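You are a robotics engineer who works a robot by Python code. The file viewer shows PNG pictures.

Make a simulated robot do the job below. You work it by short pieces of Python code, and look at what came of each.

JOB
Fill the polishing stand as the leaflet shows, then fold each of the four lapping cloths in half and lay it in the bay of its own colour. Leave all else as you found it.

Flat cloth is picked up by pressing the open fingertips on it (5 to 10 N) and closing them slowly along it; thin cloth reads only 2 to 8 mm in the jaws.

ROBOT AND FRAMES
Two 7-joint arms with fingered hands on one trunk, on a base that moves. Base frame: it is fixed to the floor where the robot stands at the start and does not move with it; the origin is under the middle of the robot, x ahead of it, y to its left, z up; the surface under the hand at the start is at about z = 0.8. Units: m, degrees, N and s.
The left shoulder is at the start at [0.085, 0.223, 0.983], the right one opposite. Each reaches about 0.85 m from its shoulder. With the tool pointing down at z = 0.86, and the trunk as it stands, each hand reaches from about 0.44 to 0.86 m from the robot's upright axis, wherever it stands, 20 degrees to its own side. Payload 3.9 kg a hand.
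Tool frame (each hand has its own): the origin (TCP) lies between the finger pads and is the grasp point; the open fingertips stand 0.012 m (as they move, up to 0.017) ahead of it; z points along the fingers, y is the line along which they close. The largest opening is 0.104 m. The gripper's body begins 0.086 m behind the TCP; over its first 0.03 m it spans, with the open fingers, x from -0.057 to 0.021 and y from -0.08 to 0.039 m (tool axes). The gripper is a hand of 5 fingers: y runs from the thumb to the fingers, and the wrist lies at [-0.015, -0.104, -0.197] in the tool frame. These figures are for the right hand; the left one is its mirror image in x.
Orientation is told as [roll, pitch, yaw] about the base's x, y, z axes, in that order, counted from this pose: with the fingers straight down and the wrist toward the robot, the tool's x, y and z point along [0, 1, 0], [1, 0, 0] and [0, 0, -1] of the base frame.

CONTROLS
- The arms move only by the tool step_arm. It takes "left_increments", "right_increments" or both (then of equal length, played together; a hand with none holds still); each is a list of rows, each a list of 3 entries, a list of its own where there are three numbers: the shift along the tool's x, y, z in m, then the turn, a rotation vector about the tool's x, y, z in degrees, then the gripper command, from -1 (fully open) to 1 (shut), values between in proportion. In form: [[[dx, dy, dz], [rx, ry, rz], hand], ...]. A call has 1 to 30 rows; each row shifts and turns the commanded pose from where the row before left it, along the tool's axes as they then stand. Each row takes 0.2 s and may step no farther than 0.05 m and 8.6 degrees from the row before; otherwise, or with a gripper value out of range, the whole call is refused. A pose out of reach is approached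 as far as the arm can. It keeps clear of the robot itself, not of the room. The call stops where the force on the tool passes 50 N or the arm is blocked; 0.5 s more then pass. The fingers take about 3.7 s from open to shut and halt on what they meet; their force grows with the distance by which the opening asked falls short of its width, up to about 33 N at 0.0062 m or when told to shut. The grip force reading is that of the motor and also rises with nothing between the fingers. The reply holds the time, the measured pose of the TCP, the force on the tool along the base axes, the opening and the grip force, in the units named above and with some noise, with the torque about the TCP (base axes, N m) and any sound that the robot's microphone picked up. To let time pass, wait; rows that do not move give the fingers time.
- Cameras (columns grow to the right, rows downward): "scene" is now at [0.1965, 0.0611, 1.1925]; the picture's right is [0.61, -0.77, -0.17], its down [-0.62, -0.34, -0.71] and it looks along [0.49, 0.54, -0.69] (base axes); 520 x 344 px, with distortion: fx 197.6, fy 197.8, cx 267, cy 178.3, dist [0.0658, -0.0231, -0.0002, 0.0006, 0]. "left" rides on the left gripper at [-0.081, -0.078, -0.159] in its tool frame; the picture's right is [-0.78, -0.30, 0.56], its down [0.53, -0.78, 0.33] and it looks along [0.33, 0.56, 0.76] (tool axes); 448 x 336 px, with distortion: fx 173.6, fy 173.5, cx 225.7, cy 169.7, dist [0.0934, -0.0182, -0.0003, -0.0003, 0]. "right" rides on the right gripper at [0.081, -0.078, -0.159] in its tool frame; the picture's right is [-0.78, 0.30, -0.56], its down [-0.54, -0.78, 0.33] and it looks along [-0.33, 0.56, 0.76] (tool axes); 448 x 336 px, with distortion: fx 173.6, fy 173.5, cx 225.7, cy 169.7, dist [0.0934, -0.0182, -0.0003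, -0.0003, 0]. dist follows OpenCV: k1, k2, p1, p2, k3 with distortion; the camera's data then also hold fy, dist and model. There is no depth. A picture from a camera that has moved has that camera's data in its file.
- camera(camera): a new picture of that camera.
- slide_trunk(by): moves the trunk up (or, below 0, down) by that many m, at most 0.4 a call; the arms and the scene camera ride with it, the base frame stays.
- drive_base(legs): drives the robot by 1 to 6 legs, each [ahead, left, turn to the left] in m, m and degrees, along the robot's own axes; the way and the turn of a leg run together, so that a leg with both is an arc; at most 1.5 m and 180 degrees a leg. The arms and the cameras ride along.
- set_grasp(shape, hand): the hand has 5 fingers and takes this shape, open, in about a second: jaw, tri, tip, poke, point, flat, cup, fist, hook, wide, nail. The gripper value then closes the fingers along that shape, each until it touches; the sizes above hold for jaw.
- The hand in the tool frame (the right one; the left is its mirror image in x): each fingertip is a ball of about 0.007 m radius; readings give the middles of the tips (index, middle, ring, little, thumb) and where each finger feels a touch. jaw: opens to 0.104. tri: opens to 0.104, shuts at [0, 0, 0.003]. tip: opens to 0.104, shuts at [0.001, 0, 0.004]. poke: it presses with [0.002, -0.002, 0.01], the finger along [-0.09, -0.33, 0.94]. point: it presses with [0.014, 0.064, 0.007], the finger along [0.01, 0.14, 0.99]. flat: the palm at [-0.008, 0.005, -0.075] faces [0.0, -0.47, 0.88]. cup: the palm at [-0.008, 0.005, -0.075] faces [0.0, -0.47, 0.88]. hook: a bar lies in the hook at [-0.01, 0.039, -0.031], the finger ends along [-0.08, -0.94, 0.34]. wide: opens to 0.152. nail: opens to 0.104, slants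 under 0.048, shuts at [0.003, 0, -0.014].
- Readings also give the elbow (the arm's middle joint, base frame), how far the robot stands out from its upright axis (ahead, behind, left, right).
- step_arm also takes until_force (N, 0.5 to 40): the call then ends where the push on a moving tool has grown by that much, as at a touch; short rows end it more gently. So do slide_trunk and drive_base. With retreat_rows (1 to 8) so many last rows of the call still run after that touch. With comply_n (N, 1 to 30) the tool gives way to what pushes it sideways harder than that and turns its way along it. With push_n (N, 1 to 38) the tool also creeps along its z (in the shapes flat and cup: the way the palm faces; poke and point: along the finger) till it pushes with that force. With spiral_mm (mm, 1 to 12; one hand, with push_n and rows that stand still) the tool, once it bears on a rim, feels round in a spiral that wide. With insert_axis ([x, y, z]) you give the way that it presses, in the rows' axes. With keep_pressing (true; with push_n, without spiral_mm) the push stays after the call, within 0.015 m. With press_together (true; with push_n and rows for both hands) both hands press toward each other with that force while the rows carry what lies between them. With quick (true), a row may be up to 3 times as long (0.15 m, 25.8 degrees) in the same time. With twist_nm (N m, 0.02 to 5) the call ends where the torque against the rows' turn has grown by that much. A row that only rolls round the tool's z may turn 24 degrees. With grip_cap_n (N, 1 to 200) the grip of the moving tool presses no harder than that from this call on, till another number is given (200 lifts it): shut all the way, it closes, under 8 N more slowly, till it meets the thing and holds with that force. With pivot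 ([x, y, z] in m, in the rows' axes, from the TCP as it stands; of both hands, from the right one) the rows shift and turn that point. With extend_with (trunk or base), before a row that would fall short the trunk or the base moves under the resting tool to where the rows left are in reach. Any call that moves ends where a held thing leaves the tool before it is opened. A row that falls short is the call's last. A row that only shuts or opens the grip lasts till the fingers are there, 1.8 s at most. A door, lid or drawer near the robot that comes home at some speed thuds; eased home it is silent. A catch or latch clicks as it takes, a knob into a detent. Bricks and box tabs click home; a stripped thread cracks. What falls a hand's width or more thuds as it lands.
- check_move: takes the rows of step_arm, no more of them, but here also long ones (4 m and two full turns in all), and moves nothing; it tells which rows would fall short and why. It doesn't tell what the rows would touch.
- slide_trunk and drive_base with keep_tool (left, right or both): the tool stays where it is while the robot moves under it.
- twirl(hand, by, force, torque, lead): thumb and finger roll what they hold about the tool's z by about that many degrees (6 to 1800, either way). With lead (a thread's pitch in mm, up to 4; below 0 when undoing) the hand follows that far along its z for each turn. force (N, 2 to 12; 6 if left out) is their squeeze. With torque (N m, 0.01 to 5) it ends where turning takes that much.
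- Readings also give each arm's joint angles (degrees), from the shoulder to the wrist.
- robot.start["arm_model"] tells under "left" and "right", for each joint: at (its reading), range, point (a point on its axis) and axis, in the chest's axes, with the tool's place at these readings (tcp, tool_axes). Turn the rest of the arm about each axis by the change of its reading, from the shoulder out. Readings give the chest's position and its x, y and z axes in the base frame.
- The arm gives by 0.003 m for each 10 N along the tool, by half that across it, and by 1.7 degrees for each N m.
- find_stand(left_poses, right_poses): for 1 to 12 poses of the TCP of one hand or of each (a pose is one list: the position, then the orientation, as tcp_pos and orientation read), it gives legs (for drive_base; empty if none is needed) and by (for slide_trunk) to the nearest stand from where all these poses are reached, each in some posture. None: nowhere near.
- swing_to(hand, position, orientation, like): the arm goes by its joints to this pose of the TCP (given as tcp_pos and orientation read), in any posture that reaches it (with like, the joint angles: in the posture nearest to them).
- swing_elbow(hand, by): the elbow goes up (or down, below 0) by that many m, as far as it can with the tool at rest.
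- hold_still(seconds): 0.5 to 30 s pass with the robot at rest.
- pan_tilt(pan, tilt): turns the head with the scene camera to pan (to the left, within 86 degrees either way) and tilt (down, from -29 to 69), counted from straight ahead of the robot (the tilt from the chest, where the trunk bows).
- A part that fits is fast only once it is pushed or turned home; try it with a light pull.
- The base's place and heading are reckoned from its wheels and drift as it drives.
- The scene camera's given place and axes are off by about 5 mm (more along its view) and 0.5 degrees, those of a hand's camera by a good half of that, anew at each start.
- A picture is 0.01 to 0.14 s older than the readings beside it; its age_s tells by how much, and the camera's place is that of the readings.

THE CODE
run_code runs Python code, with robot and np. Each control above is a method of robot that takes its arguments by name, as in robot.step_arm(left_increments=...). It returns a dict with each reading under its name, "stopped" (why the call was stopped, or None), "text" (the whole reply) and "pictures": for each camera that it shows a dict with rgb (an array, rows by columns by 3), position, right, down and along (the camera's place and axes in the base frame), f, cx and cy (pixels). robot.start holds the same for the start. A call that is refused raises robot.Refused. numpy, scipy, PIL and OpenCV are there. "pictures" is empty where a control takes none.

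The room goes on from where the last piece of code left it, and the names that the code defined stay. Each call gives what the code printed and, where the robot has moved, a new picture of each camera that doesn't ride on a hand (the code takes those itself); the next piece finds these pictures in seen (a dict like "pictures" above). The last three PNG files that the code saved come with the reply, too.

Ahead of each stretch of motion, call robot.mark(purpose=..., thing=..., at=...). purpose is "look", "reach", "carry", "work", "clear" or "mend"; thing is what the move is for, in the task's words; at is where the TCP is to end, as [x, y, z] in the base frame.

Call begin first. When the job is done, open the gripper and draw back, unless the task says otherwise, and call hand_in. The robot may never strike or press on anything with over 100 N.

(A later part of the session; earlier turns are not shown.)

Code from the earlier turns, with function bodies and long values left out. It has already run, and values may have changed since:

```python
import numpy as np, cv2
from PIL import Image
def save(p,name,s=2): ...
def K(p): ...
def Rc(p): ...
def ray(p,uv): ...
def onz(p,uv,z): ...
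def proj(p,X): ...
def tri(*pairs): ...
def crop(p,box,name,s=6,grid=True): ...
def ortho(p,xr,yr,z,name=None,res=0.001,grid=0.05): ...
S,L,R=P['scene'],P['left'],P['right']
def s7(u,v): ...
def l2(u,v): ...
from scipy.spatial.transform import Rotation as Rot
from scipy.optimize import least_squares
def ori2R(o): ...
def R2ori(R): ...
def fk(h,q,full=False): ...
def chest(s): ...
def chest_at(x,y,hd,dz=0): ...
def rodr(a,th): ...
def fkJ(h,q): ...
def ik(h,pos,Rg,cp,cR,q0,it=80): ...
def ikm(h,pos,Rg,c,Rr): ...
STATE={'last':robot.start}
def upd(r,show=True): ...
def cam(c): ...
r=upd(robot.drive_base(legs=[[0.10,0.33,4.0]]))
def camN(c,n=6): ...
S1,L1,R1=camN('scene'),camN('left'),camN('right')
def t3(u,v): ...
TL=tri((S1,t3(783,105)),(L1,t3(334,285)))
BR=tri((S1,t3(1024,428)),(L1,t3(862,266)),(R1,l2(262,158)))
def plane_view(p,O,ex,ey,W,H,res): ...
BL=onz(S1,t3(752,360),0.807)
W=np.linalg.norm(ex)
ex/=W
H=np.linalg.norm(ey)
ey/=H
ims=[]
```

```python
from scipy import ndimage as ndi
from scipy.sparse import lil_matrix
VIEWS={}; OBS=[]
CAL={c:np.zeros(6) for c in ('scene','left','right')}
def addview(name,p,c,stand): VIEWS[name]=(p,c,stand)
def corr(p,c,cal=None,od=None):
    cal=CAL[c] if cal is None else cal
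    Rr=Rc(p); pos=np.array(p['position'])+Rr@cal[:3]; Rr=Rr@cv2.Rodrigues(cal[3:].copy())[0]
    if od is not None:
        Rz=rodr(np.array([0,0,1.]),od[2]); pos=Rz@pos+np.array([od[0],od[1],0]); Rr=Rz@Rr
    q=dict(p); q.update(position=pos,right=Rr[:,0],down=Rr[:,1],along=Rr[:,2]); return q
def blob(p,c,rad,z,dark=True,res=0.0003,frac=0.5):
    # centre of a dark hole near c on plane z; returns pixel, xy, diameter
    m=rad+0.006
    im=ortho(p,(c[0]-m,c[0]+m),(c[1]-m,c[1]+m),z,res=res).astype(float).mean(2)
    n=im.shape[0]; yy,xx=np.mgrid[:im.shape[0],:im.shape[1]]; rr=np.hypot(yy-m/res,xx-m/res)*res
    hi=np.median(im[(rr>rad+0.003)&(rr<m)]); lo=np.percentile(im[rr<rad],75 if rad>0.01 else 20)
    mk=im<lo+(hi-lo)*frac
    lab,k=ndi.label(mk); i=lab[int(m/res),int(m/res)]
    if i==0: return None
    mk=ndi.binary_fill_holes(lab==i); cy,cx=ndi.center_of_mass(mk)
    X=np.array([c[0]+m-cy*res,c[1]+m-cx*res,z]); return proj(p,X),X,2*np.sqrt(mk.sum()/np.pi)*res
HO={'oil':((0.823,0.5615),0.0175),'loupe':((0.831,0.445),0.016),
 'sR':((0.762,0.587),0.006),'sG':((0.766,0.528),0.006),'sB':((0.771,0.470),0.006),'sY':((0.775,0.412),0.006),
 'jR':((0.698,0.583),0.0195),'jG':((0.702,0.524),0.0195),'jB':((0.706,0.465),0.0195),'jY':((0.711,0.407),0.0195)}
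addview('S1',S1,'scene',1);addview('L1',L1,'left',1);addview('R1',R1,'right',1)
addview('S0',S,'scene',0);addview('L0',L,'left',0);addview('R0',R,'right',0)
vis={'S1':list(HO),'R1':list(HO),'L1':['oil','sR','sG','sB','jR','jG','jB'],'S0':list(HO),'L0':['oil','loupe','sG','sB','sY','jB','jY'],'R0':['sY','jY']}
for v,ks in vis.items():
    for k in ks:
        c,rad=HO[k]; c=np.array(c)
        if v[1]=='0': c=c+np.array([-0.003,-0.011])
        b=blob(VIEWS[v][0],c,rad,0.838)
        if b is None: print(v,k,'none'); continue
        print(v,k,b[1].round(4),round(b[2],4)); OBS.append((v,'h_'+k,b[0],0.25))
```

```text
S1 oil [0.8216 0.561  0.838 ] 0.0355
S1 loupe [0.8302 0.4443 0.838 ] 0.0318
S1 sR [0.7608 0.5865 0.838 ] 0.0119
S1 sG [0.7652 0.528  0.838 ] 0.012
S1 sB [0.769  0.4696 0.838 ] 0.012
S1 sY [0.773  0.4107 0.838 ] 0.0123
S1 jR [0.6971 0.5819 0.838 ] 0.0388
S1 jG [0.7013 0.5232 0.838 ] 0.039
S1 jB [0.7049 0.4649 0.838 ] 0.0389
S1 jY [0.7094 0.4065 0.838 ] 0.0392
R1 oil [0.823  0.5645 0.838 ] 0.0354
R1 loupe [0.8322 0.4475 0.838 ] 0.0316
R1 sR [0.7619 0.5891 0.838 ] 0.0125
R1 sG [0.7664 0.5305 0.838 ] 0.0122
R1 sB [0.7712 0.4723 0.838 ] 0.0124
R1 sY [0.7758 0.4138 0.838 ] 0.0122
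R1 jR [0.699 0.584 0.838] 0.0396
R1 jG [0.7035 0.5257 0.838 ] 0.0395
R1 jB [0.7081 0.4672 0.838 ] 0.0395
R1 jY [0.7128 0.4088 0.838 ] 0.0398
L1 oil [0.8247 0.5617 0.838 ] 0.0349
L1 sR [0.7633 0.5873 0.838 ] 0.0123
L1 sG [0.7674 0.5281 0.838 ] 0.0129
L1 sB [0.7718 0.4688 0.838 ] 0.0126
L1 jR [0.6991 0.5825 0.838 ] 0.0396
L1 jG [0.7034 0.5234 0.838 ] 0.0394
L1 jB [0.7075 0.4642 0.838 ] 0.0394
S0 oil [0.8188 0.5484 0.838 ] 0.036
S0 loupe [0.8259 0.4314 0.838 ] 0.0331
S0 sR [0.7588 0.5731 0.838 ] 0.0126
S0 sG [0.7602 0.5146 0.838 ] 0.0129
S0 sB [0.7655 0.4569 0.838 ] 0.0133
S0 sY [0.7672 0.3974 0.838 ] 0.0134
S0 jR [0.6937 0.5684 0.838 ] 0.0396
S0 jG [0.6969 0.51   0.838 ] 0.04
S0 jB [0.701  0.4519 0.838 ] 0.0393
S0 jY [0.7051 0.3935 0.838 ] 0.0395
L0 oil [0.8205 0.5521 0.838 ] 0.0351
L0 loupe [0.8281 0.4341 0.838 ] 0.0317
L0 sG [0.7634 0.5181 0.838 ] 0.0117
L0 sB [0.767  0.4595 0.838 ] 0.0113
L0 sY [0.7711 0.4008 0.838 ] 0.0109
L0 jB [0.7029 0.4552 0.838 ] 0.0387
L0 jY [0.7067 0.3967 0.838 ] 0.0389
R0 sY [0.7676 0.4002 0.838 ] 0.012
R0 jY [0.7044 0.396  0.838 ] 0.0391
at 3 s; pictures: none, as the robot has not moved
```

```python
def sc(u,v): return (170+u/10-.5,115+v/10-.5)
def lc(u,v): return (195+u/7-.5,115+v/7-.5)
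def s12(u,v): return (125+u/12-.5,95+v/12-.5)
def l10(u,v): return (110+u/10-.5,225+v/10-.5)
def ob(name,sig=0.5,**kw):
    for v,uv in kw.items(): OBS.append((v,name,np.array(uv,float),sig))
ob('lidB',S1=sc(169,633),L1=lc(358,1165),S0=s12(212,536),L0=l10(183,868))
ob('lidG',S1=sc(963,330),L1=lc(421,333),S0=s12(941,270))
ob('lidY',S1=sc(1187,157),L1=lc(331,111),S0=s12(1166,129),R1=l2(39,22))
ob('lidR',S1=sc(831,118),S0=s12(872,124))
ob('tipG',S1=sc(396,702),L1=lc(865,1011),S0=s12(341,478),L0=l10(350,716))
ob('tipY',S1=sc(534,575),L1=lc(724,788),S0=s12(472,394),L0=l10(333,491))
ob('tipR',S1=sc(661,459),L1=lc(614,606))
ob('tipB',S1=sc(775,358),L1=lc(522,468),S0=s12(704,243))
ob('footG',S1=sc(523,940),L1=lc(932,994),S0=s12(502,722),L0=l10(668,622))
ob('footY',S1=sc(640,818),L1=lc(810,815),S0=s12(617,636),L0=l10(633,438))
ob('footR',S1=sc(748,703),L1=lc(710,667),S0=s12(723,558),L0=l10(604,274))
ob('footB',S1=sc(847,603),L1=lc(627,540),S0=s12(824,481))
ob('blkNL',S1=sc(371,988),L1=lc(917,1178),S0=s12(375,773),L0=l10(622,821))
ob('blkNR',S1=sc(511,1077),L1=lc(1138,1096),L0=l10(765,710))
ob('blkFR',S1=sc(978,567),L1=lc(648,421),S0=s12(939,452))
ob('oiltip',S1=sc(565,155),L1=lc(102,555))
ob('loupetop',S1=sc(394,497),L1=lc(301,849),S0=s12(428,422))
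ob('gFL',S1=t3(938,516),L1=lc(816,106),R1=l2(151,225),S0=s7(779,291))
ob('gFR',S1=t3(1256,648),R1=l2(365,367),S0=s7(1139,402),L0=(170+843/10-.5,75+681/10-.5),R0=l2(43,88))
ob('gNL',S1=t3(749,707),L1=t3(1188,731),S0=s7(417,556),L0=l2(422,547))
ob('gNR',S1=t3(1084,987),R1=l2(198,620),S0=t3(709,592),L0=l2(607,459))
ob('yFL',S1=t3(1309,654),R1=l2(387,370),S0=s7(1200,395),L0=(170+898/10-.5,75+598/10-.5),R0=l2(90,105))
ob('yNL',S1=t3(1159,1018),R1=l2(246,614),S0=t3(743,597),L0=l2(629,434))
ob('yFR',S0=t3(1139,508),L0=l2(709,128),R0=l2(330,262))
ob('leafTL',S1=t3(783,105),L1=t3(334,285),S0=(201,36.3),L0=(45.5,163.8))
ob('leafTR',S1=t3(1140,87),S0=(269.5,31.3),L0=(111.6,85))
PTS={}; ODO={}
def BA(ref=1,verbose=True,flat=()):
    names=sorted({o[1] for o in OBS}); cams=['scene','left','right']
    stands=sorted({v[2] for v in VIEWS.values()}-{ref})
    for n in names:
        if n not in PTS:
            oo=[(VIEWS[o[0]][0],o[2]) for o in OBS if o[1]==n]
            PTS[n]=tri(*oo)[0] if len(oo)>1 else onz(oo[0][0],oo[0][1],0.83)
    vn=list(VIEWS)
    x0=np.r_[np.concatenate([CAL[c] for c in cams]),np.concatenate([ODO.get(s,np.zeros(3)) for s in stands]) if stands else [],np.zeros(3*len(vn)),np.concatenate([PTS[n] for n in names])]
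    o1=18+3*len(stands); o2=o1+3*len(vn); idx={n:i for i,n in enumerate(names)}
    byv={v:[o for o in OBS if o[0]==v] for v in vn}
    sg=np.array([.004,.004,.006,.008,.008,.008]+[.002,.002,.003,.005,.005,.005]*2)
    hs=[idx[n] for n in names if n.startswith('h_')]
    cl=[idx[n] for n in names if n[0] in 'gyrb' and n[1:] in('FL','FR','NL','NR')]
    def f(x):
        X=x[o2:].reshape(-1,3); res=[]
        for j,v in enumerate(vn):
            oo=byv[v]
            if not oo: continue
            p,c,s=VIEWS[v]; i=cams.index(c)
            q=corr(p,c,x[6*i:6*i+6],None if s==ref else x[18+3*stands.index(s):21+3*stands.index(s)])
            q['position']=q['position']+x[o1+3*j:o1+3*j+3]
            uv=proj(q,X[[idx[o[1]] for o in oo]]).reshape(-1,2)
            res.append(((uv-np.array([o[2] for o in oo]))/np.array([o[3] for o in oo])[:,None]).ravel())
        res.append(x[:18]/sg); res.append(x[18:o1]/0.05); res.append(x[o1:o2]/0.0005)
        res.append((X[hs,2]-X[hs,2].mean())/0.0002); res.append((X[cl,2]-X[cl,2].mean())/0.001)
        return np.concatenate(res)
    s=least_squares(f,x0,loss='soft_l1',x_scale=0.002,max_nfev=30); x=s.x
    for i,c in enumerate(cams): CAL[c]=x[6*i:6*i+6].copy()
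    for i,t in enumerate(stands): ODO[t]=x[18+3*i:21+3*i].copy()
    ODO[ref]=np.zeros(3)
    for n in names: PTS[n]=x[o2+3*idx[n]:o2+3*idx[n]+3].copy()
    if verbose:
        print('rms',np.sqrt(np.mean(s.fun**2)))
        for c in cams: print(c,(CAL[c][:3]*1000).round(1),np.degrees(CAL[c][3:]).round(2))
        print(ODO)
    return s
s=BA()
for n,v in PTS.items(): print(n,v.round(4))
```

```text
rms 0.4129335980404379
scene [-0.3 -2.5 -2.9] [-0.24 -0.23  0.05]
left [0.3 0.1 3.8] [-0.16 -0.21 -0.05]
right [ 0.3  0.5 -1.3] [-0.09 -0.02  0.26]
{0: array([0.00722166, 0.00186752, 0.00696015]), 1: array([0., 0., 0.])}
blkFR [0.5352 0.7399 0.8307]
blkNL [0.3421 0.7628 0.8295]
blkNR [0.3493 0.7133 0.8293]
footB [0.5031 0.7604 0.8318]
footG [0.3747 0.7411 0.8314]
footR [0.4605 0.7544 0.831 ]
footY [0.4176 0.7479 0.8311]
gFL [0.6226 0.6514 0.8065]
gFR [0.6264 0.4041 0.8072]
gNL [0.3726 0.6482 0.8069]
gNR [0.378  0.4012 0.8069]
h_jB [0.7111 0.4668 0.833 ]
h_jG [0.7069 0.5262 0.833 ]
h_jR [0.7026 0.5856 0.833 ]
h_jY [0.7155 0.4075 0.833 ]
h_loupe [0.8372 0.4462 0.833 ]
h_oil [0.8286 0.5651 0.833 ]
h_sB [0.7756 0.4717 0.833 ]
h_sG [0.7711 0.531  0.833 ]
h_sR [0.767  0.5905 0.833 ]
h_sY [0.7797 0.412  0.833 ]
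leafTL [0.8859 1.052  1.0616]
leafTR [0.9135 0.6557 1.0603]
lidB [0.3698 0.8888 0.8576]
lidG [0.5871 0.7892 0.8587]
lidR [0.6549 0.9203 0.8575]
lidY [0.6929 0.7908 0.8586]
loupetop [0.4448 0.8836 0.8567]
oiltip [0.5378 0.8944 0.9143]
tipB [0.5035 0.7621 0.9137]
tipG [0.3745 0.7428 0.9146]
tipR [0.4607 0.7544 0.916 ]
tipY [0.4174 0.7491 0.9145]
yFL [0.6405 0.3789 0.807 ]
yFR [0.6479 0.1315 0.8069]
yNL [0.3903 0.3713 0.8064]
at 3 s; pictures: none, as the robot has not moved
```

```python
def C(name): p,c,s=VIEWS[name]; return corr(p,c,od=ODO.get(s))
def overlay(p,box,name,circles=(),points=(),s=8,lines=()):
    crop(p,box,name,s); im=np.array(Image.open(name)); o=np.array(box[:2])
    def px(X): return ((proj(p,X).reshape(-1,2)-o+0.5)*s-0.5)
    th=np.linspace(0,2*np.pi,40)
    for c,rad in circles:
        X=np.array(c)+rad*np.c_[np.cos(th),np.sin(th),0*th]
        for u in px(X): cv2.circle(im,tuple(int(round(a)) for a in u),1,(0,255,255),-1)
    for X in points:
        u=px(X)[0]; cv2.drawMarker(im,tuple(int(round(a)) for a in u),(255,0,255),cv2.MARKER_CROSS,12,1)
    for X in lines:
        cv2.polylines(im,[px(X).round().astype(np.int32)],False,(0,255,255),1)
    Image.fromarray(im).save(name)
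ZT=0.806
def at(n,z): return np.r_[PTS[n][:2],z]
cs=[]
for n in ('lidB','lidG','lidY','lidR'): cs+=[(at(n,ZT),0.018),(at(n,0.858),0.019),(at(n,0.848),0.019)]
cs+=[(at('oiltip',ZT),0.016),(at('oiltip',0.87),0.016),(at('oiltip',0.895),0.008),(at('loupetop',ZT),0.014),(at('loupetop',0.857),0.016)]
for n in 'GYRB': cs+=[(PTS['foot'+n],0.005),(at('tip'+n,0.886),0.005),(at('tip'+n,0.895),0.008)]
overlay(C('S1'),(170,115,305,235),'b.png',cs,s=10)
overlay(C('L1'),(195,115,365,305),'c.png',cs,s=7)
```

```text
at 3 s; pictures: b.png, c.png
```

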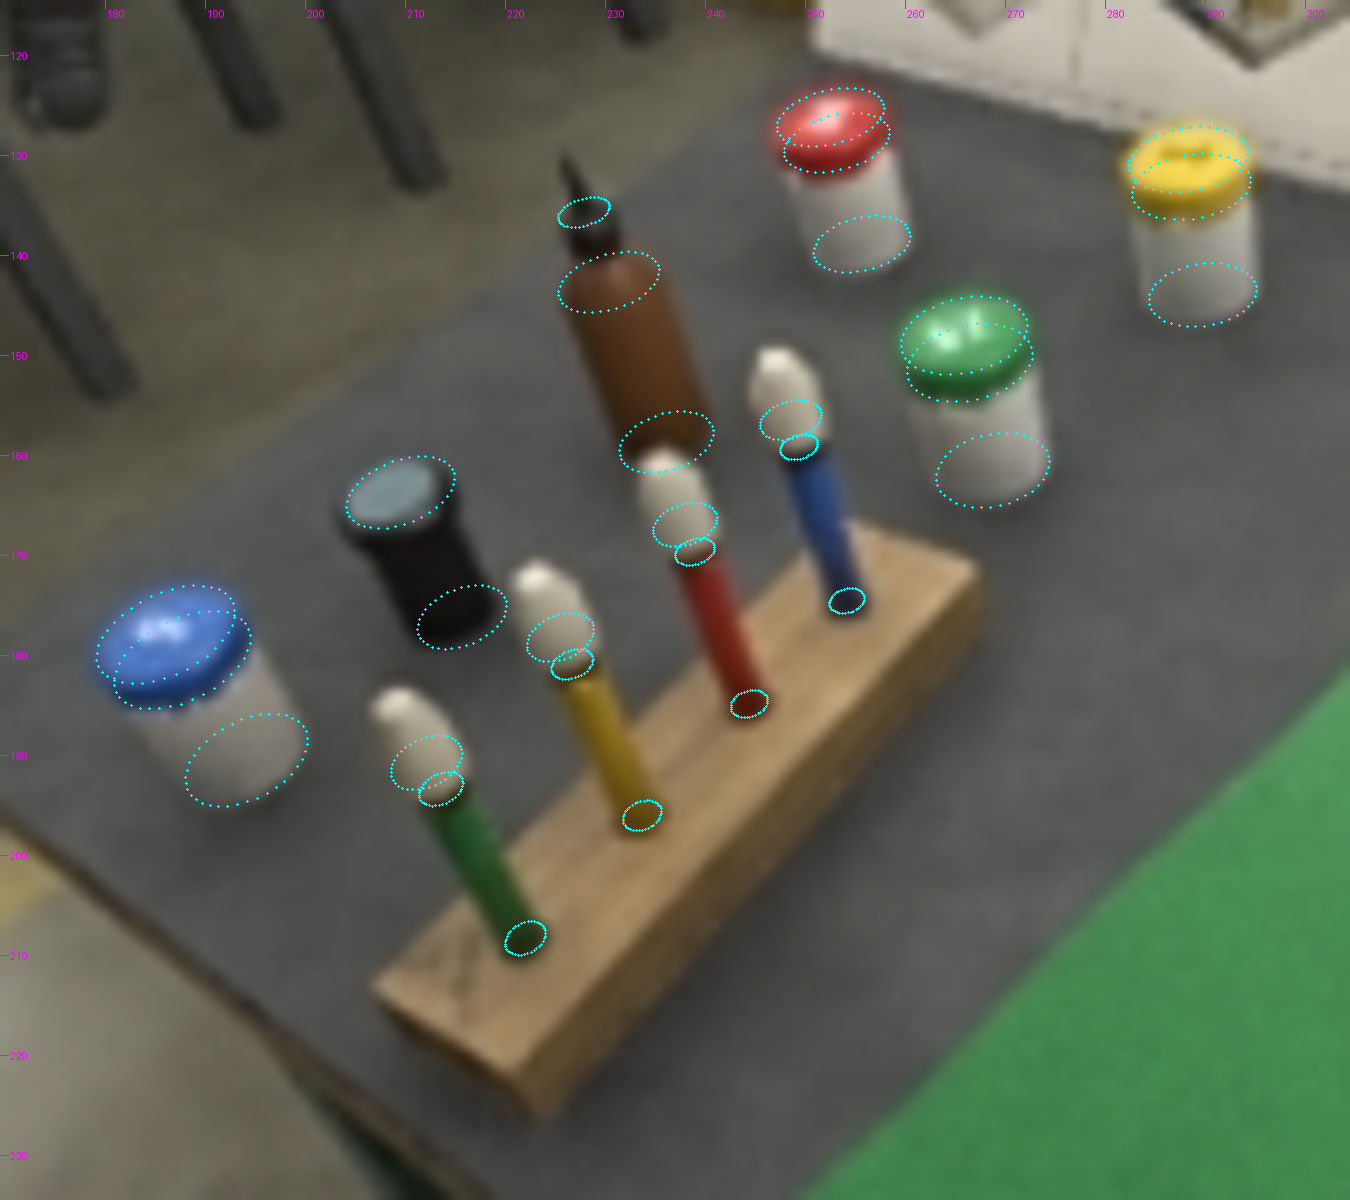

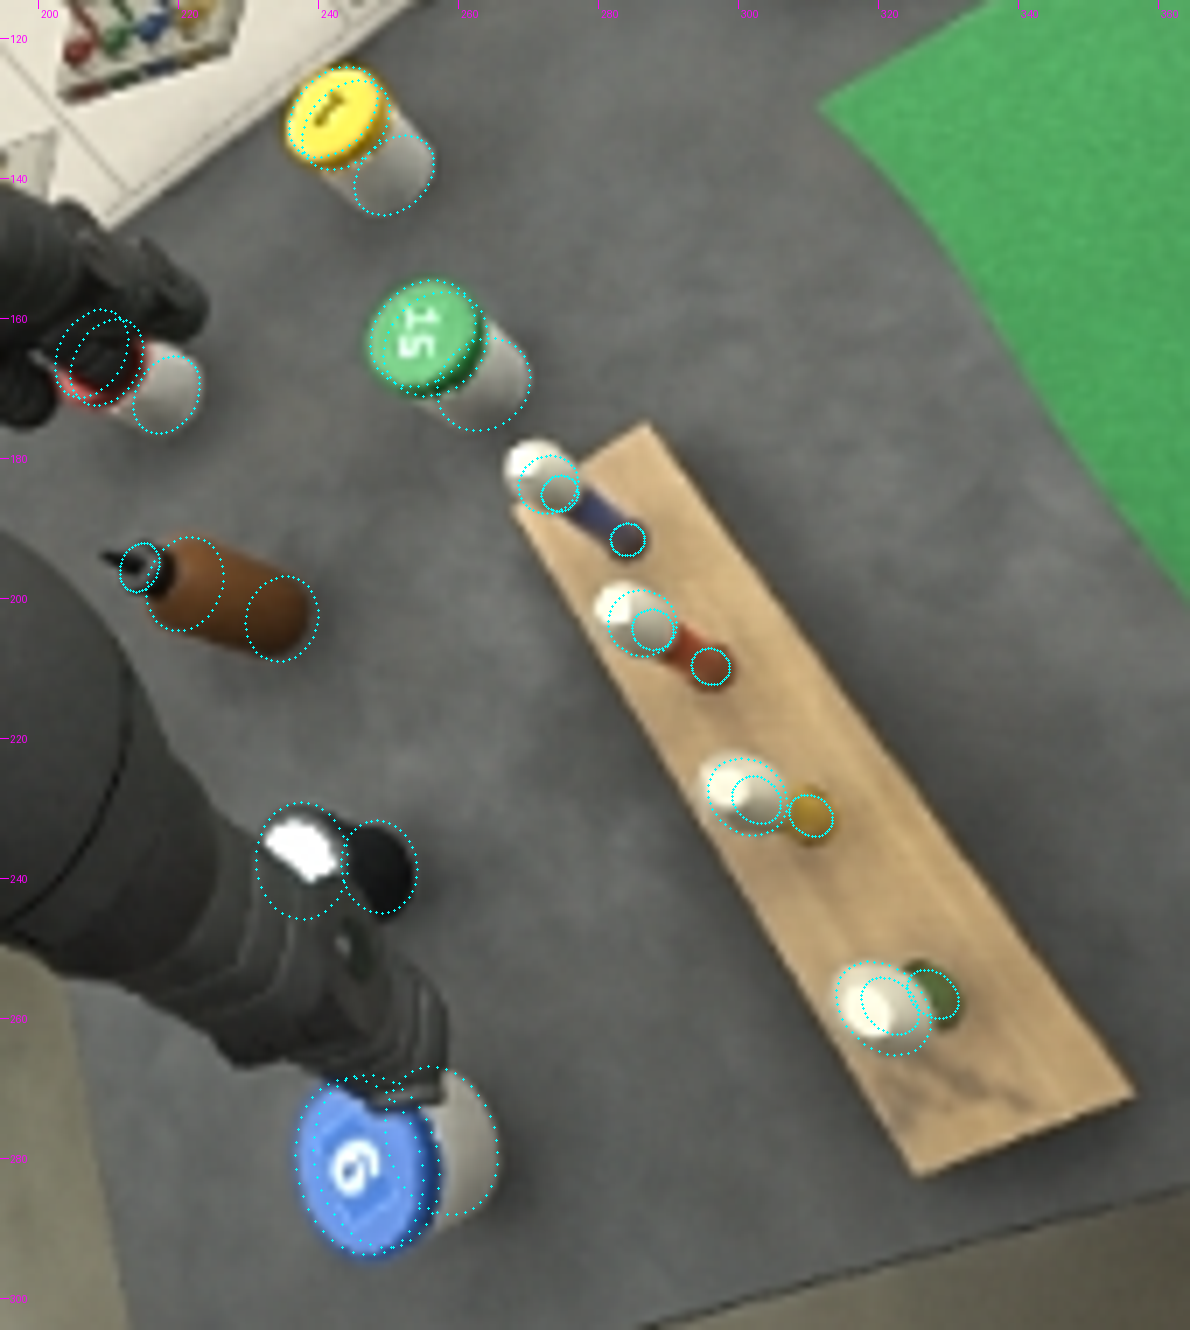

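```python
robot.mark(purpose="reach",thing="oil bottle",at=[0.538,0.894,0.86])
r=upd(robot.set_grasp(shape='tri',hand='left'))
print(r['left_fingertips'])
a,b=cam('scene'),cam('left')
crop(a,(60,0,260,150),'a.png',6); save(b,'b.png',2)
```

```text
stopped: None t 4.0
left pos [0.4438 0.7808 1.045 ] ori [-0.2, 0.1, 5.2] F [-0.1, 0.2, 0.0] gap 0.1021 gf 0.0 q [43.2, 106.7, 13.5, 111.8, 106.9, -87.6, 24.7]
right pos [0.5244 0.3943 1.0463] ori [-0.2, 0.2, 5.2] F [0.0, 0.0, 0.2] gap 0.1037 gf 0.2 q [146.9, 16.1, -84.4, 102.7, -83.9, 95.8, -92.9]
[[-0.0088, 0.0576, 0.003], [0.0091, 0.059, 0.0041], [0.0249, -0.0082, -0.0527], [0.0369, -0.009, -0.0553], [0.0002, -0.0591, 0.0019]]
at 4 s; pictures: scene, a.png, b.png
```

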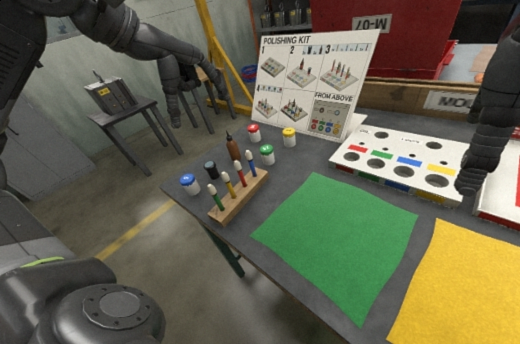

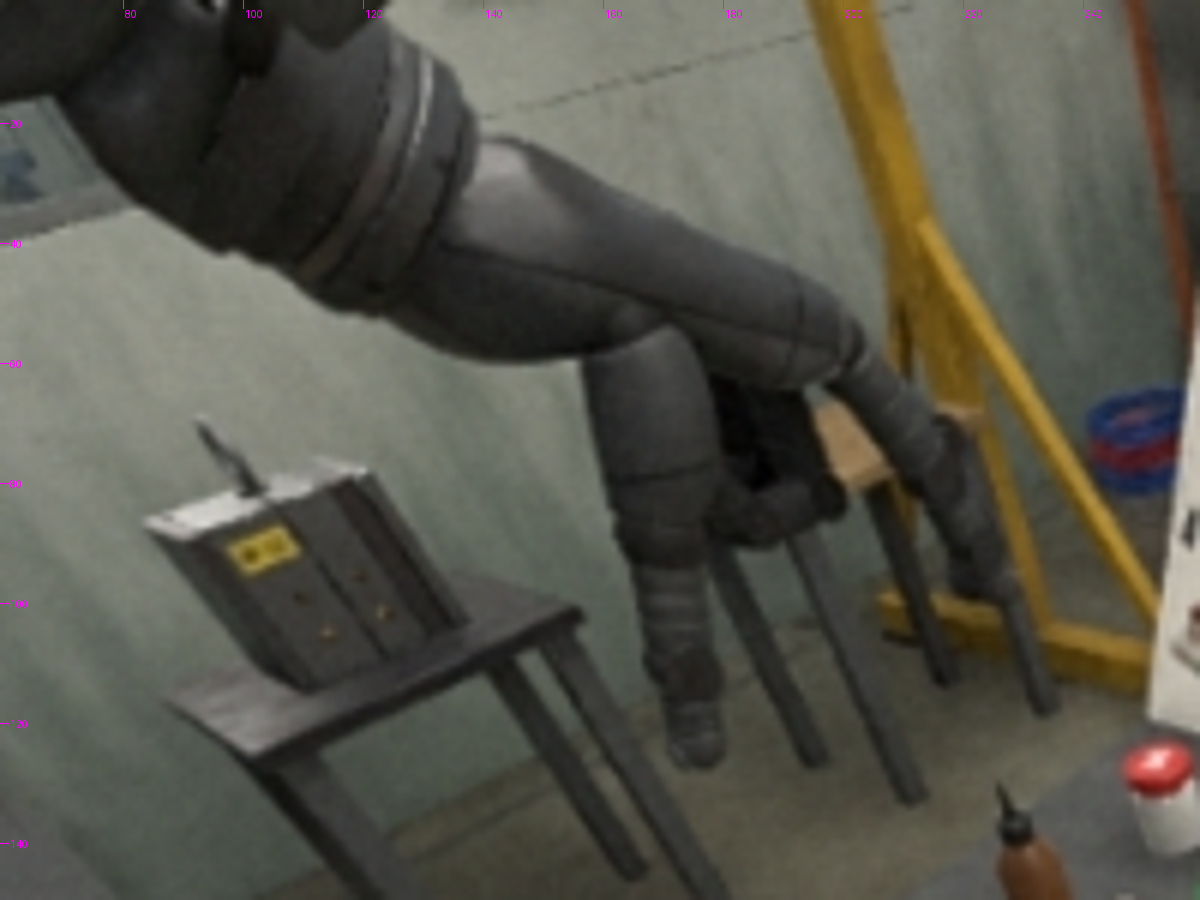

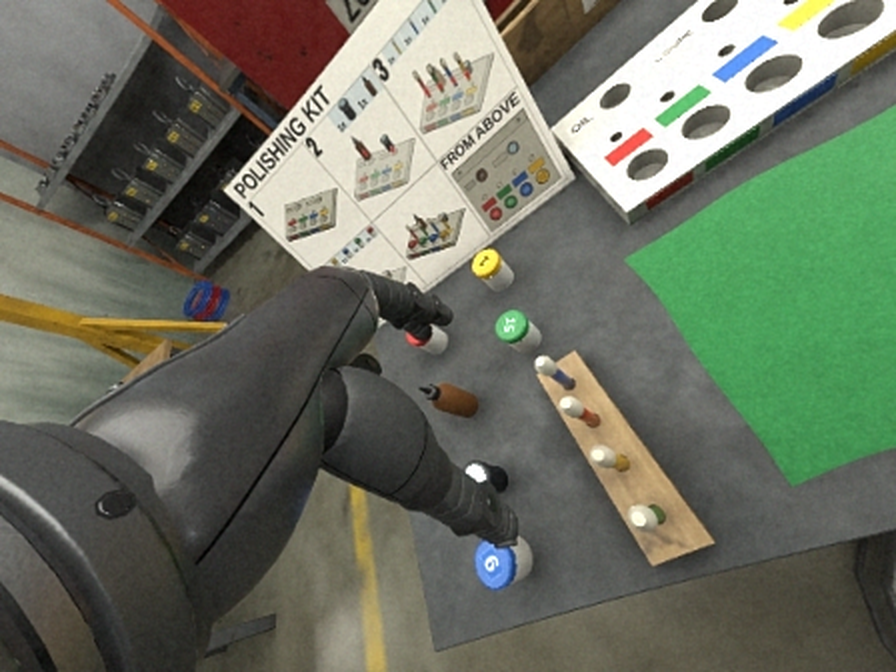

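```python
from scipy.spatial.transform import Slerp
def pose(h):
    r=STATE['last']; return np.array(r[h+'_tcp_pos'],float),ori2R(r[h+'_orientation'])
GRIP={'left':-1.,'right':-1.}
def g_of(gap): return float(np.clip(1-2*gap/0.104,-1,1))
def dense(p0,R0_,wps,rad=0.04):
    # wps: list of (pos, ori or R or None); polyline with rounded corners
    P_=[p0]+[np.array(w[0],float) for w in wps]; Rs=[R0_]
    for w in wps: Rs.append(Rs[-1] if w[1] is None else (np.array(w[1]) if np.ndim(w[1])==2 else ori2R(w[1])))
    n=len(P_); ang=[np.linalg.norm(Rot.from_matrix(Rs[i+1]@Rs[i].T).as_rotvec()) for i in range(n-1)]
    ln=[max(np.linalg.norm(P_[i+1]-P_[i]),ang[i]*0.3,1e-5) for i in range(n-1)]
    s=np.r_[0,np.cumsum(ln)]; ss=np.linspace(0,s[-1],600)
    def lin(t): return np.stack([np.interp(t,s,np.array(P_)[:,k]) for k in range(3)],-1)
    X=lin(ss)
    for i in range(1,n-1):
        rr=rad[i-1] if np.ndim(rad) else rad
        d=min(rr,ln[i-1]*.5,ln[i]*.5)
        if d<1e-5: continue
        m=np.abs(ss-s[i])<d; t=((ss[m]-s[i]+d)/(2*d))[:,None]
        X[m]=(1-t)**2*lin(s[i]-d)+2*t*(1-t)*P_[i]+t**2*lin(s[i]+d)
    Rr=Slerp(s,Rot.from_matrix(Rs))(np.clip(ss,0,s[-1]))
    return X,Rr,ss/s[-1]
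def arc(X,Rr):
    d=np.maximum(np.linalg.norm(np.diff(X,axis=0),axis=1),0.3*(Rr[1:]*Rr[:-1].inv()).magnitude())+1e-9
    return np.r_[0,np.cumsum(d)]
def prof(n,ease=2):
    v=np.ones(n)
    for i in range(min(ease,n//2)):
        k=(i+1)/(min(ease,n//2)+1); v[i]=k; v[-1-i]=k
    return np.r_[0,np.cumsum(v)]/v.sum()
def nrows(h,wps,step=0.04,rad=0.04,start=None):
    X,Rr,_=dense(*(start or pose(h)),wps,rad); Lg=arc(X,Rr)[-1]; n=1
    while np.diff(prof(n)).max()*Lg>step: n+=1
    return n
def torows(p0,R0_,Ps,Rs,gs):
    rows=[];p,Rr=p0,R0_
    for q,Q,g in zip(Ps,Rs,gs):
        rows.append([[float(a) for a in Rr.T@(q-p)],[float(a) for a in Rot.from_matrix(Rr.T@Q).as_rotvec(degrees=True)],float(g)]); p,Rr=q,Q
    return rows
def plan(h,wps,step=0.04,g=None,rad=0.04,n=None,start=None,gdelay=0):
    p0,R0_=start or pose(h); X,Rr,_=dense(p0,R0_,wps,rad); a=arc(X,Rr)
    n=n or nrows(h,wps,step,rad,start); t=prof(n)[1:]*a[-1]; t=np.clip(t,0,a[-1])
    Ps=np.stack([np.interp(t,a,X[:,k]) for k in range(3)],1); Rs=Slerp(a,Rr)(t).as_matrix()
    g=GRIP[h] if g is None else g
    return torows(p0,R0_,Ps,Rs,[GRIP[h] if i<gdelay else g for i in range(n)])
def run(left=None,right=None,show=True,**kw):
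    a={}
    if left is not None: a['left_increments']=left
    if right is not None: a['right_increments']=right
    r=robot.step_arm(**a,**kw)
    if left is not None: GRIP['left']=left[-1][2]
    if right is not None: GRIP['right']=right[-1][2]
    upd(r,False)
    if show:
        print('stopped:',r.get('stopped'),'t',r.get('clock'))
        for h,x in (('left',left),('right',right)):
            if x is not None: print(' ',h,np.round(r[h+'_tcp_pos'],4),r[h+'_orientation'],'F',r[h+'_ft_force'],'gap',r[h+'_finger_gap'],'gf',r[h+'_gripper_force'],'q',np.round(r[h+'_joint angles']))
        known=('clock','left_','right_','trunk travel','robot x','stands out','chest','head pan')
        for ln in r['text'].split('\n'):
            if not ln.startswith(known) or 'touch' in ln or 'feel' in ln: print('  |',ln)
    return r
def move(h,wps,step=0.04,g=None,rad=0.04,gdelay=0,**kw): return run(**{h:plan(h,wps,step,g,rad,gdelay=gdelay)},**kw)
def move2(wl,wr,step=0.04,gl=None,gr=None,rad=0.04,**kw):
    n=max(nrows('left',wl,step,rad),nrows('right',wr,step,rad))
    return run(left=plan('left',wl,g=gl,rad=rad,n=n),right=plan('right',wr,g=gr,rad=rad,n=n),**kw)
def still(n,g): return [[[0,0,0],[0,0,0],float(g)] for _ in range(n)]
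def longrows(h,wps):
    p0,R0_=pose(h); return torows(p0,R0_,[np.array(w[0],float) for w in wps],[ori2R(w[1]) for w in wps],[GRIP[h]]*len(wps))
B=PTS['oiltip']; H=PTS['h_oil']
wl=[([B[0],B[1],0.96],[0,0,10]),([B[0],B[1],0.86],[0,0,10]),([B[0],B[1],0.95],[0,0,10]),([0.68,0.66,0.95],[0,0,-5]),([H[0],H[1],0.92],[0,0,-10]),([H[0],H[1],0.865],[0,0,-10])]
wr=[([0.56,0.10,1.0],[0,0,30])]*6
print(robot.check_move(left_increments=longrows('left',wl),right_increments=longrows('right',wr))['text'])
```

```text
every row is in reach
left fingertips at the last pose, as now bent (base frame): [[0.883, 0.545, 0.863], [0.887, 0.562, 0.862], [0.825, 0.59, 0.919], [0.825, 0.601, 0.922], [0.769, 0.574, 0.864]]
right fingertips at the last pose, as now bent (base frame): [[0.606, 0.133, 0.998], [0.616, 0.119, 0.997], [0.624, 0.104, 1.001], [0.63, 0.09, 1.02], [0.508, 0.069, 0.998]]
at 4 s; pictures: scene
```

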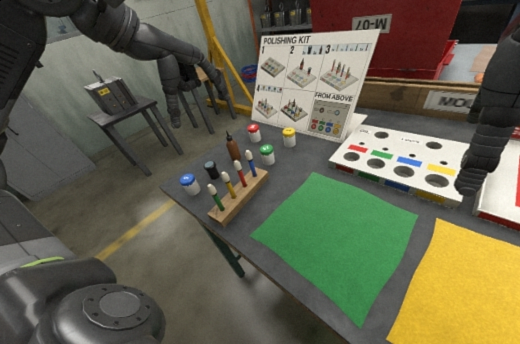

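```python
robot.mark(purpose="reach",thing="oil bottle",at=[B[0],B[1],0.86])
r=move2([([B[0],B[1],0.99],[0,0,10]),([B[0],B[1],0.935],[0,0,10])],[([0.60,0.13,1.0],[0,0,45])],gl=g_of(0.058))
print(r['left_fingertips'])
L2,S2,R2=camN('left',3),camN('scene',3),camN('right',3)
cs=[(at('oiltip',ZT),0.016),(at('oiltip',0.87),0.016),(at('oiltip',0.895),0.008),(at('loupetop',ZT),0.014),(at('loupetop',0.857),0.016)]
for n in ('lidB','lidG','lidY','lidR'): cs+=[(at(n,ZT),0.018),(at(n,0.858),0.019)]
overlay(corr(L2,'left'),(170,100,370,320),'a.png',cs,[PTS['oiltip']]+[PTS['tip'+k] for k in 'RGBY'],s=6)
save(L2,'b.png',2);save(R2,'c.png',2)
```

```text
stopped: None t 7.0
  left [0.5364 0.8931 0.9374] [-0.1, -0.2, 10.0] F [0.0, 0.1, 0.0] gap 0.0569 gf 0.1 q [ 23. 101.   9.  96.  95. -68.  13.]
  right [0.5993 0.1297 1.0012] [0.2, 0.0, 45.1] F [0.1, -0.1, 0.2] gap 0.1037 gf 0.0 q [ 127.   65.  -76.  107.  -74.   82. -172.]
  | left joints allow a turn about the tool's z of: [110.0, -160.0]
  | right joints allow a turn about the tool's z of: [170.0, 0.0]
[[-0.0086, 0.0364, 0.0042], [0.0092, 0.035, 0.0036], [0.0252, -0.0068, -0.0547], [0.0366, -0.0085, -0.0606], [-0.0004, -0.0363, 0.0032]]
at 7 s; pictures: scene, a.png, b.png, c.png
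```

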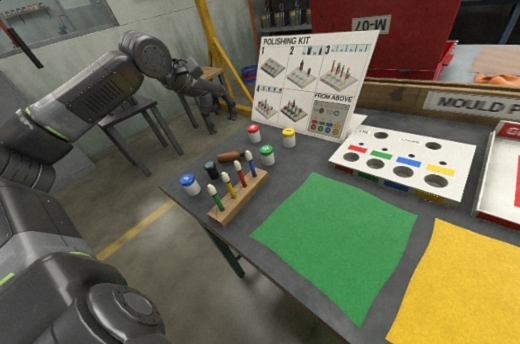

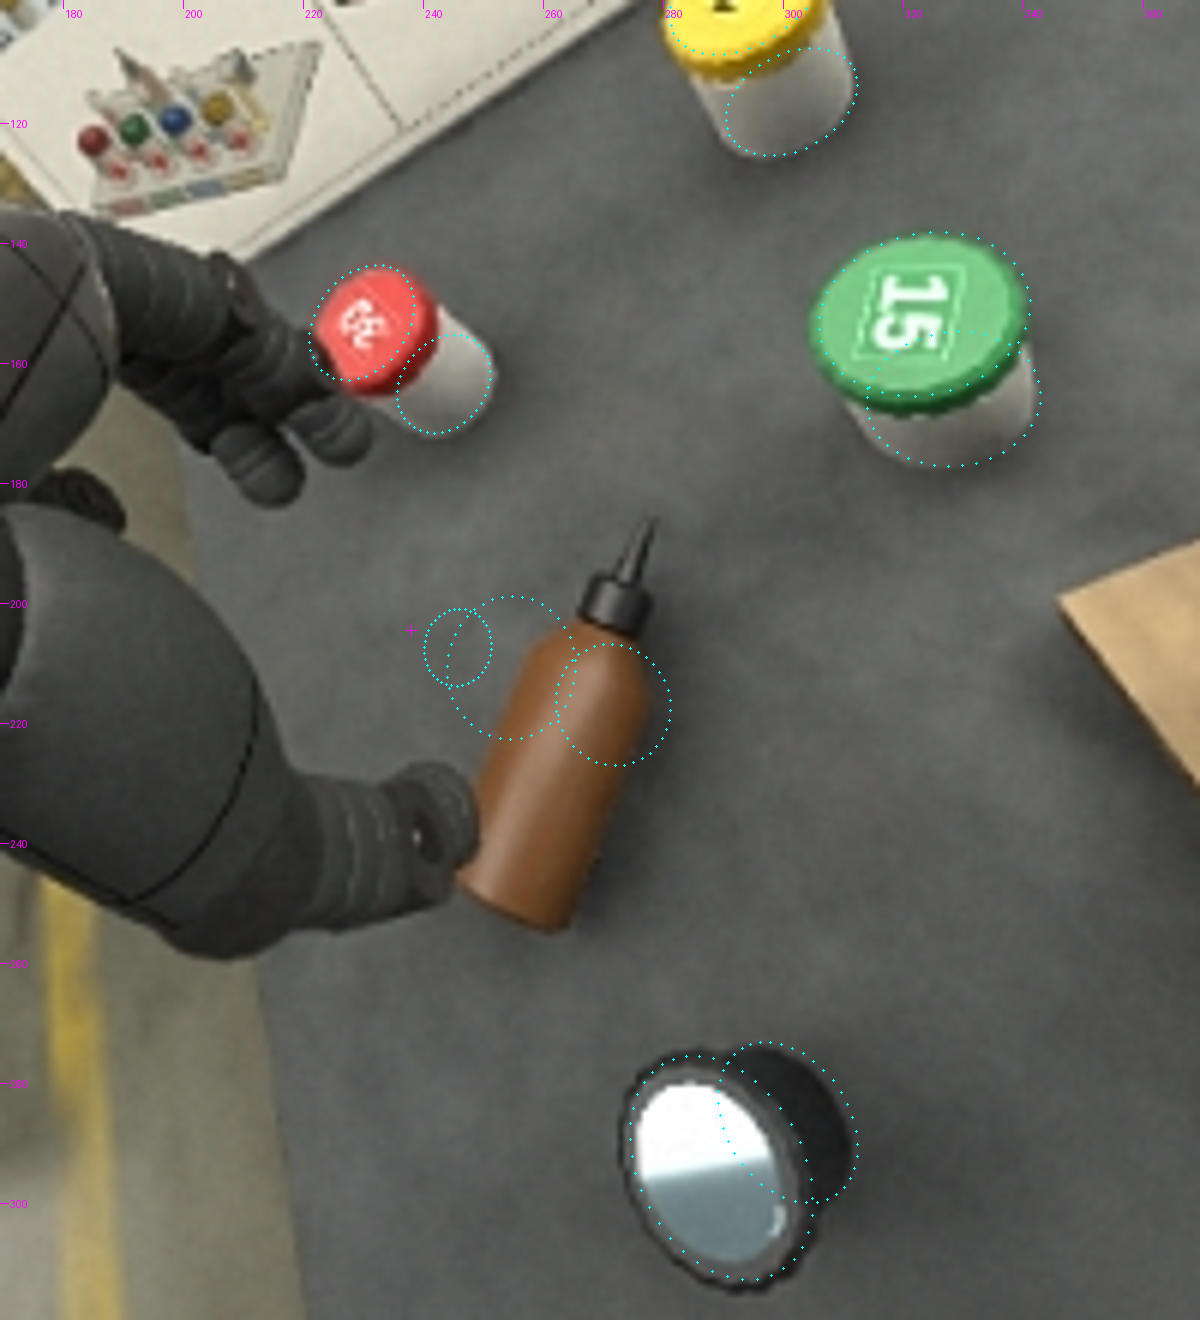

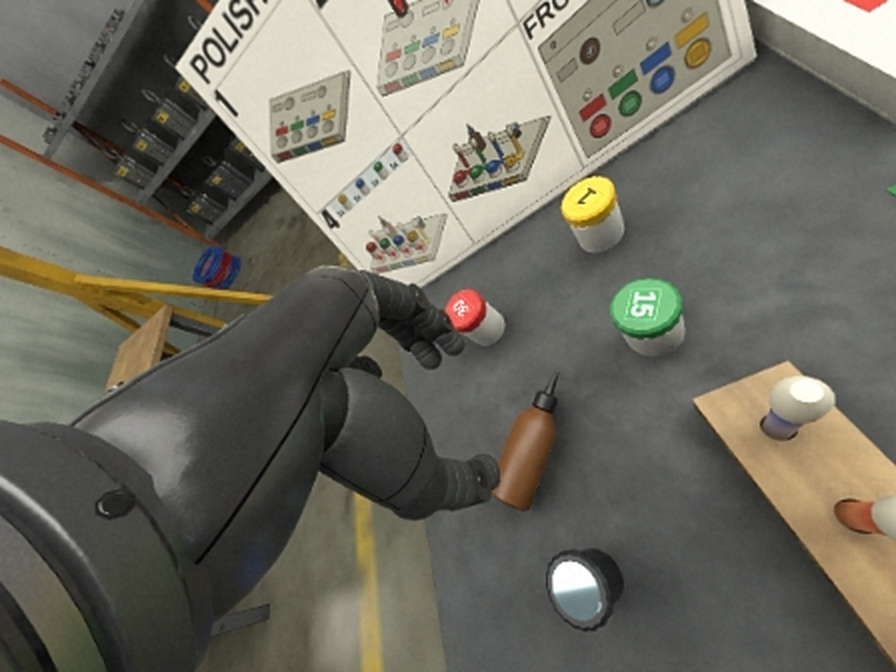

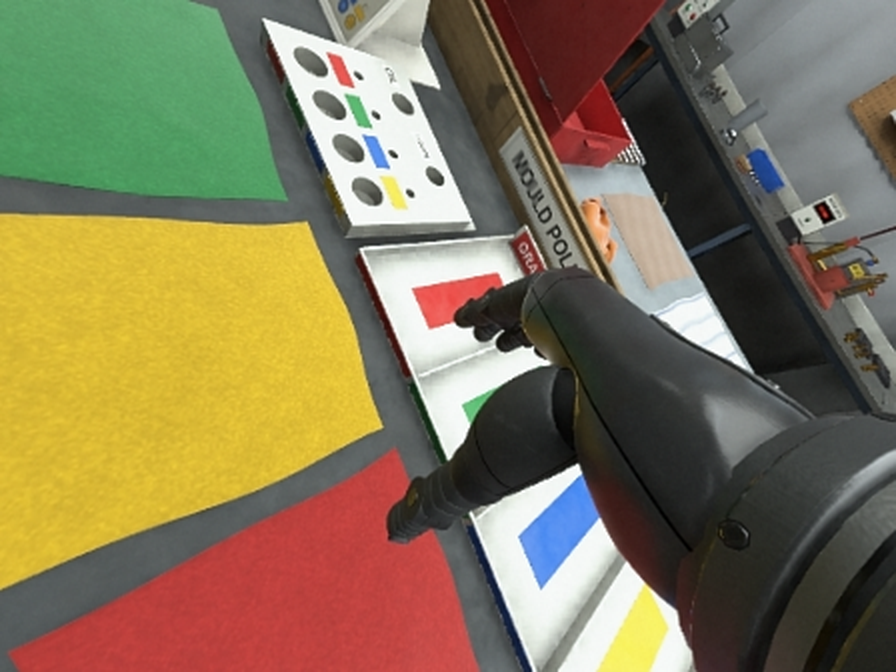

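```python
print(STATE['last']['text'])
p=corr(L2,'left')
def o6(u,v): return (170+u/6-.5,100+v/6-.5)
tipb=onz(p,o6(655,518),ZT+0.016); base=onz(p,o6(512,905),ZT+0.016)
print(tipb,base,np.linalg.norm(tipb-base))
L3=camN('left',3);S3=camN('scene',3)
print(np.abs(L3['rgb'].astype(int)-L2['rgb'])[180:260,240:290].max())
ortho(corr(L3,'left'),(0.40,0.72),(0.70,1.02),ZT+0.016,'a.png',res=0.0004,grid=0.02)
crop(S3,(170,60,305,235),'b.png',7)
```

```text
clock: 7.0
left_tcp_pos: [0.5364, 0.8931, 0.9374]
left_orientation: [-0.1, -0.2, 10.0]
left_ft_force: [0.0, 0.1, 0.0]
left_torque: [-0.01, 0.0, -0.02]
left_finger_gap: 0.0569
left_gripper_force: 0.1
left_shape: tri
left_fingertips: [[-0.0086, 0.0364, 0.0042], [0.0092, 0.035, 0.0036], [0.0252, -0.0068, -0.0547], [0.0366, -0.0085, -0.0606], [-0.0004, -0.0363, 0.0032]]
left_joint angles: [22.6, 101.4, 8.9, 96.1, 95.2, -68.5, 13.3]
left_elbow: [0.137, 0.884, 1.054]
right_tcp_pos: [0.5993, 0.1297, 1.0012]
right_orientation: [0.2, 0.0, 45.1]
right_ft_force: [0.1, -0.1, 0.2]
right_torque: [0.0, 0.01, 0.0]
right_finger_gap: 0.1037
right_gripper_force: 0.0
right_shape: jaw
right_fingertips: [[0.0052, 0.0585, 0.0031], [-0.0109, 0.0591, 0.0035], [-0.0285, 0.058, 0.0001], [-0.0426, 0.0572, -0.0196], [-0.0004, -0.0591, 0.0017]]
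right_joint angles: [127.2, 65.0, -76.2, 106.7, -74.1, 82.0, -172.5]
right_elbow: [0.364, -0.156, 1.047]
left joints allow a turn about the tool's z of: [110.0, -160.0]
right joints allow a turn about the tool's z of: [170.0, 0.0]
trunk travel left (down, up): [-0.118, 0.274]
robot x, y, heading: [0.0923, 0.3353, 5.2]
stands out: [0.57, 0.44, 0.61, 0.58]
chest position: [0.1387, 0.3385, 0.9939]
chest axes: [[0.961, 0.0875, -0.2624], [-0.0909, 0.9959, -0.0007], [0.2612, 0.0245, 0.965]]
head pan, tilt: [39.5, 32.0]
[0.57733703 0.86326226 0.822     ] [0.4941648  0.92922461 0.822     ] 0.10615390001647637
14
at 7 s; pictures: a.png, b.png
```

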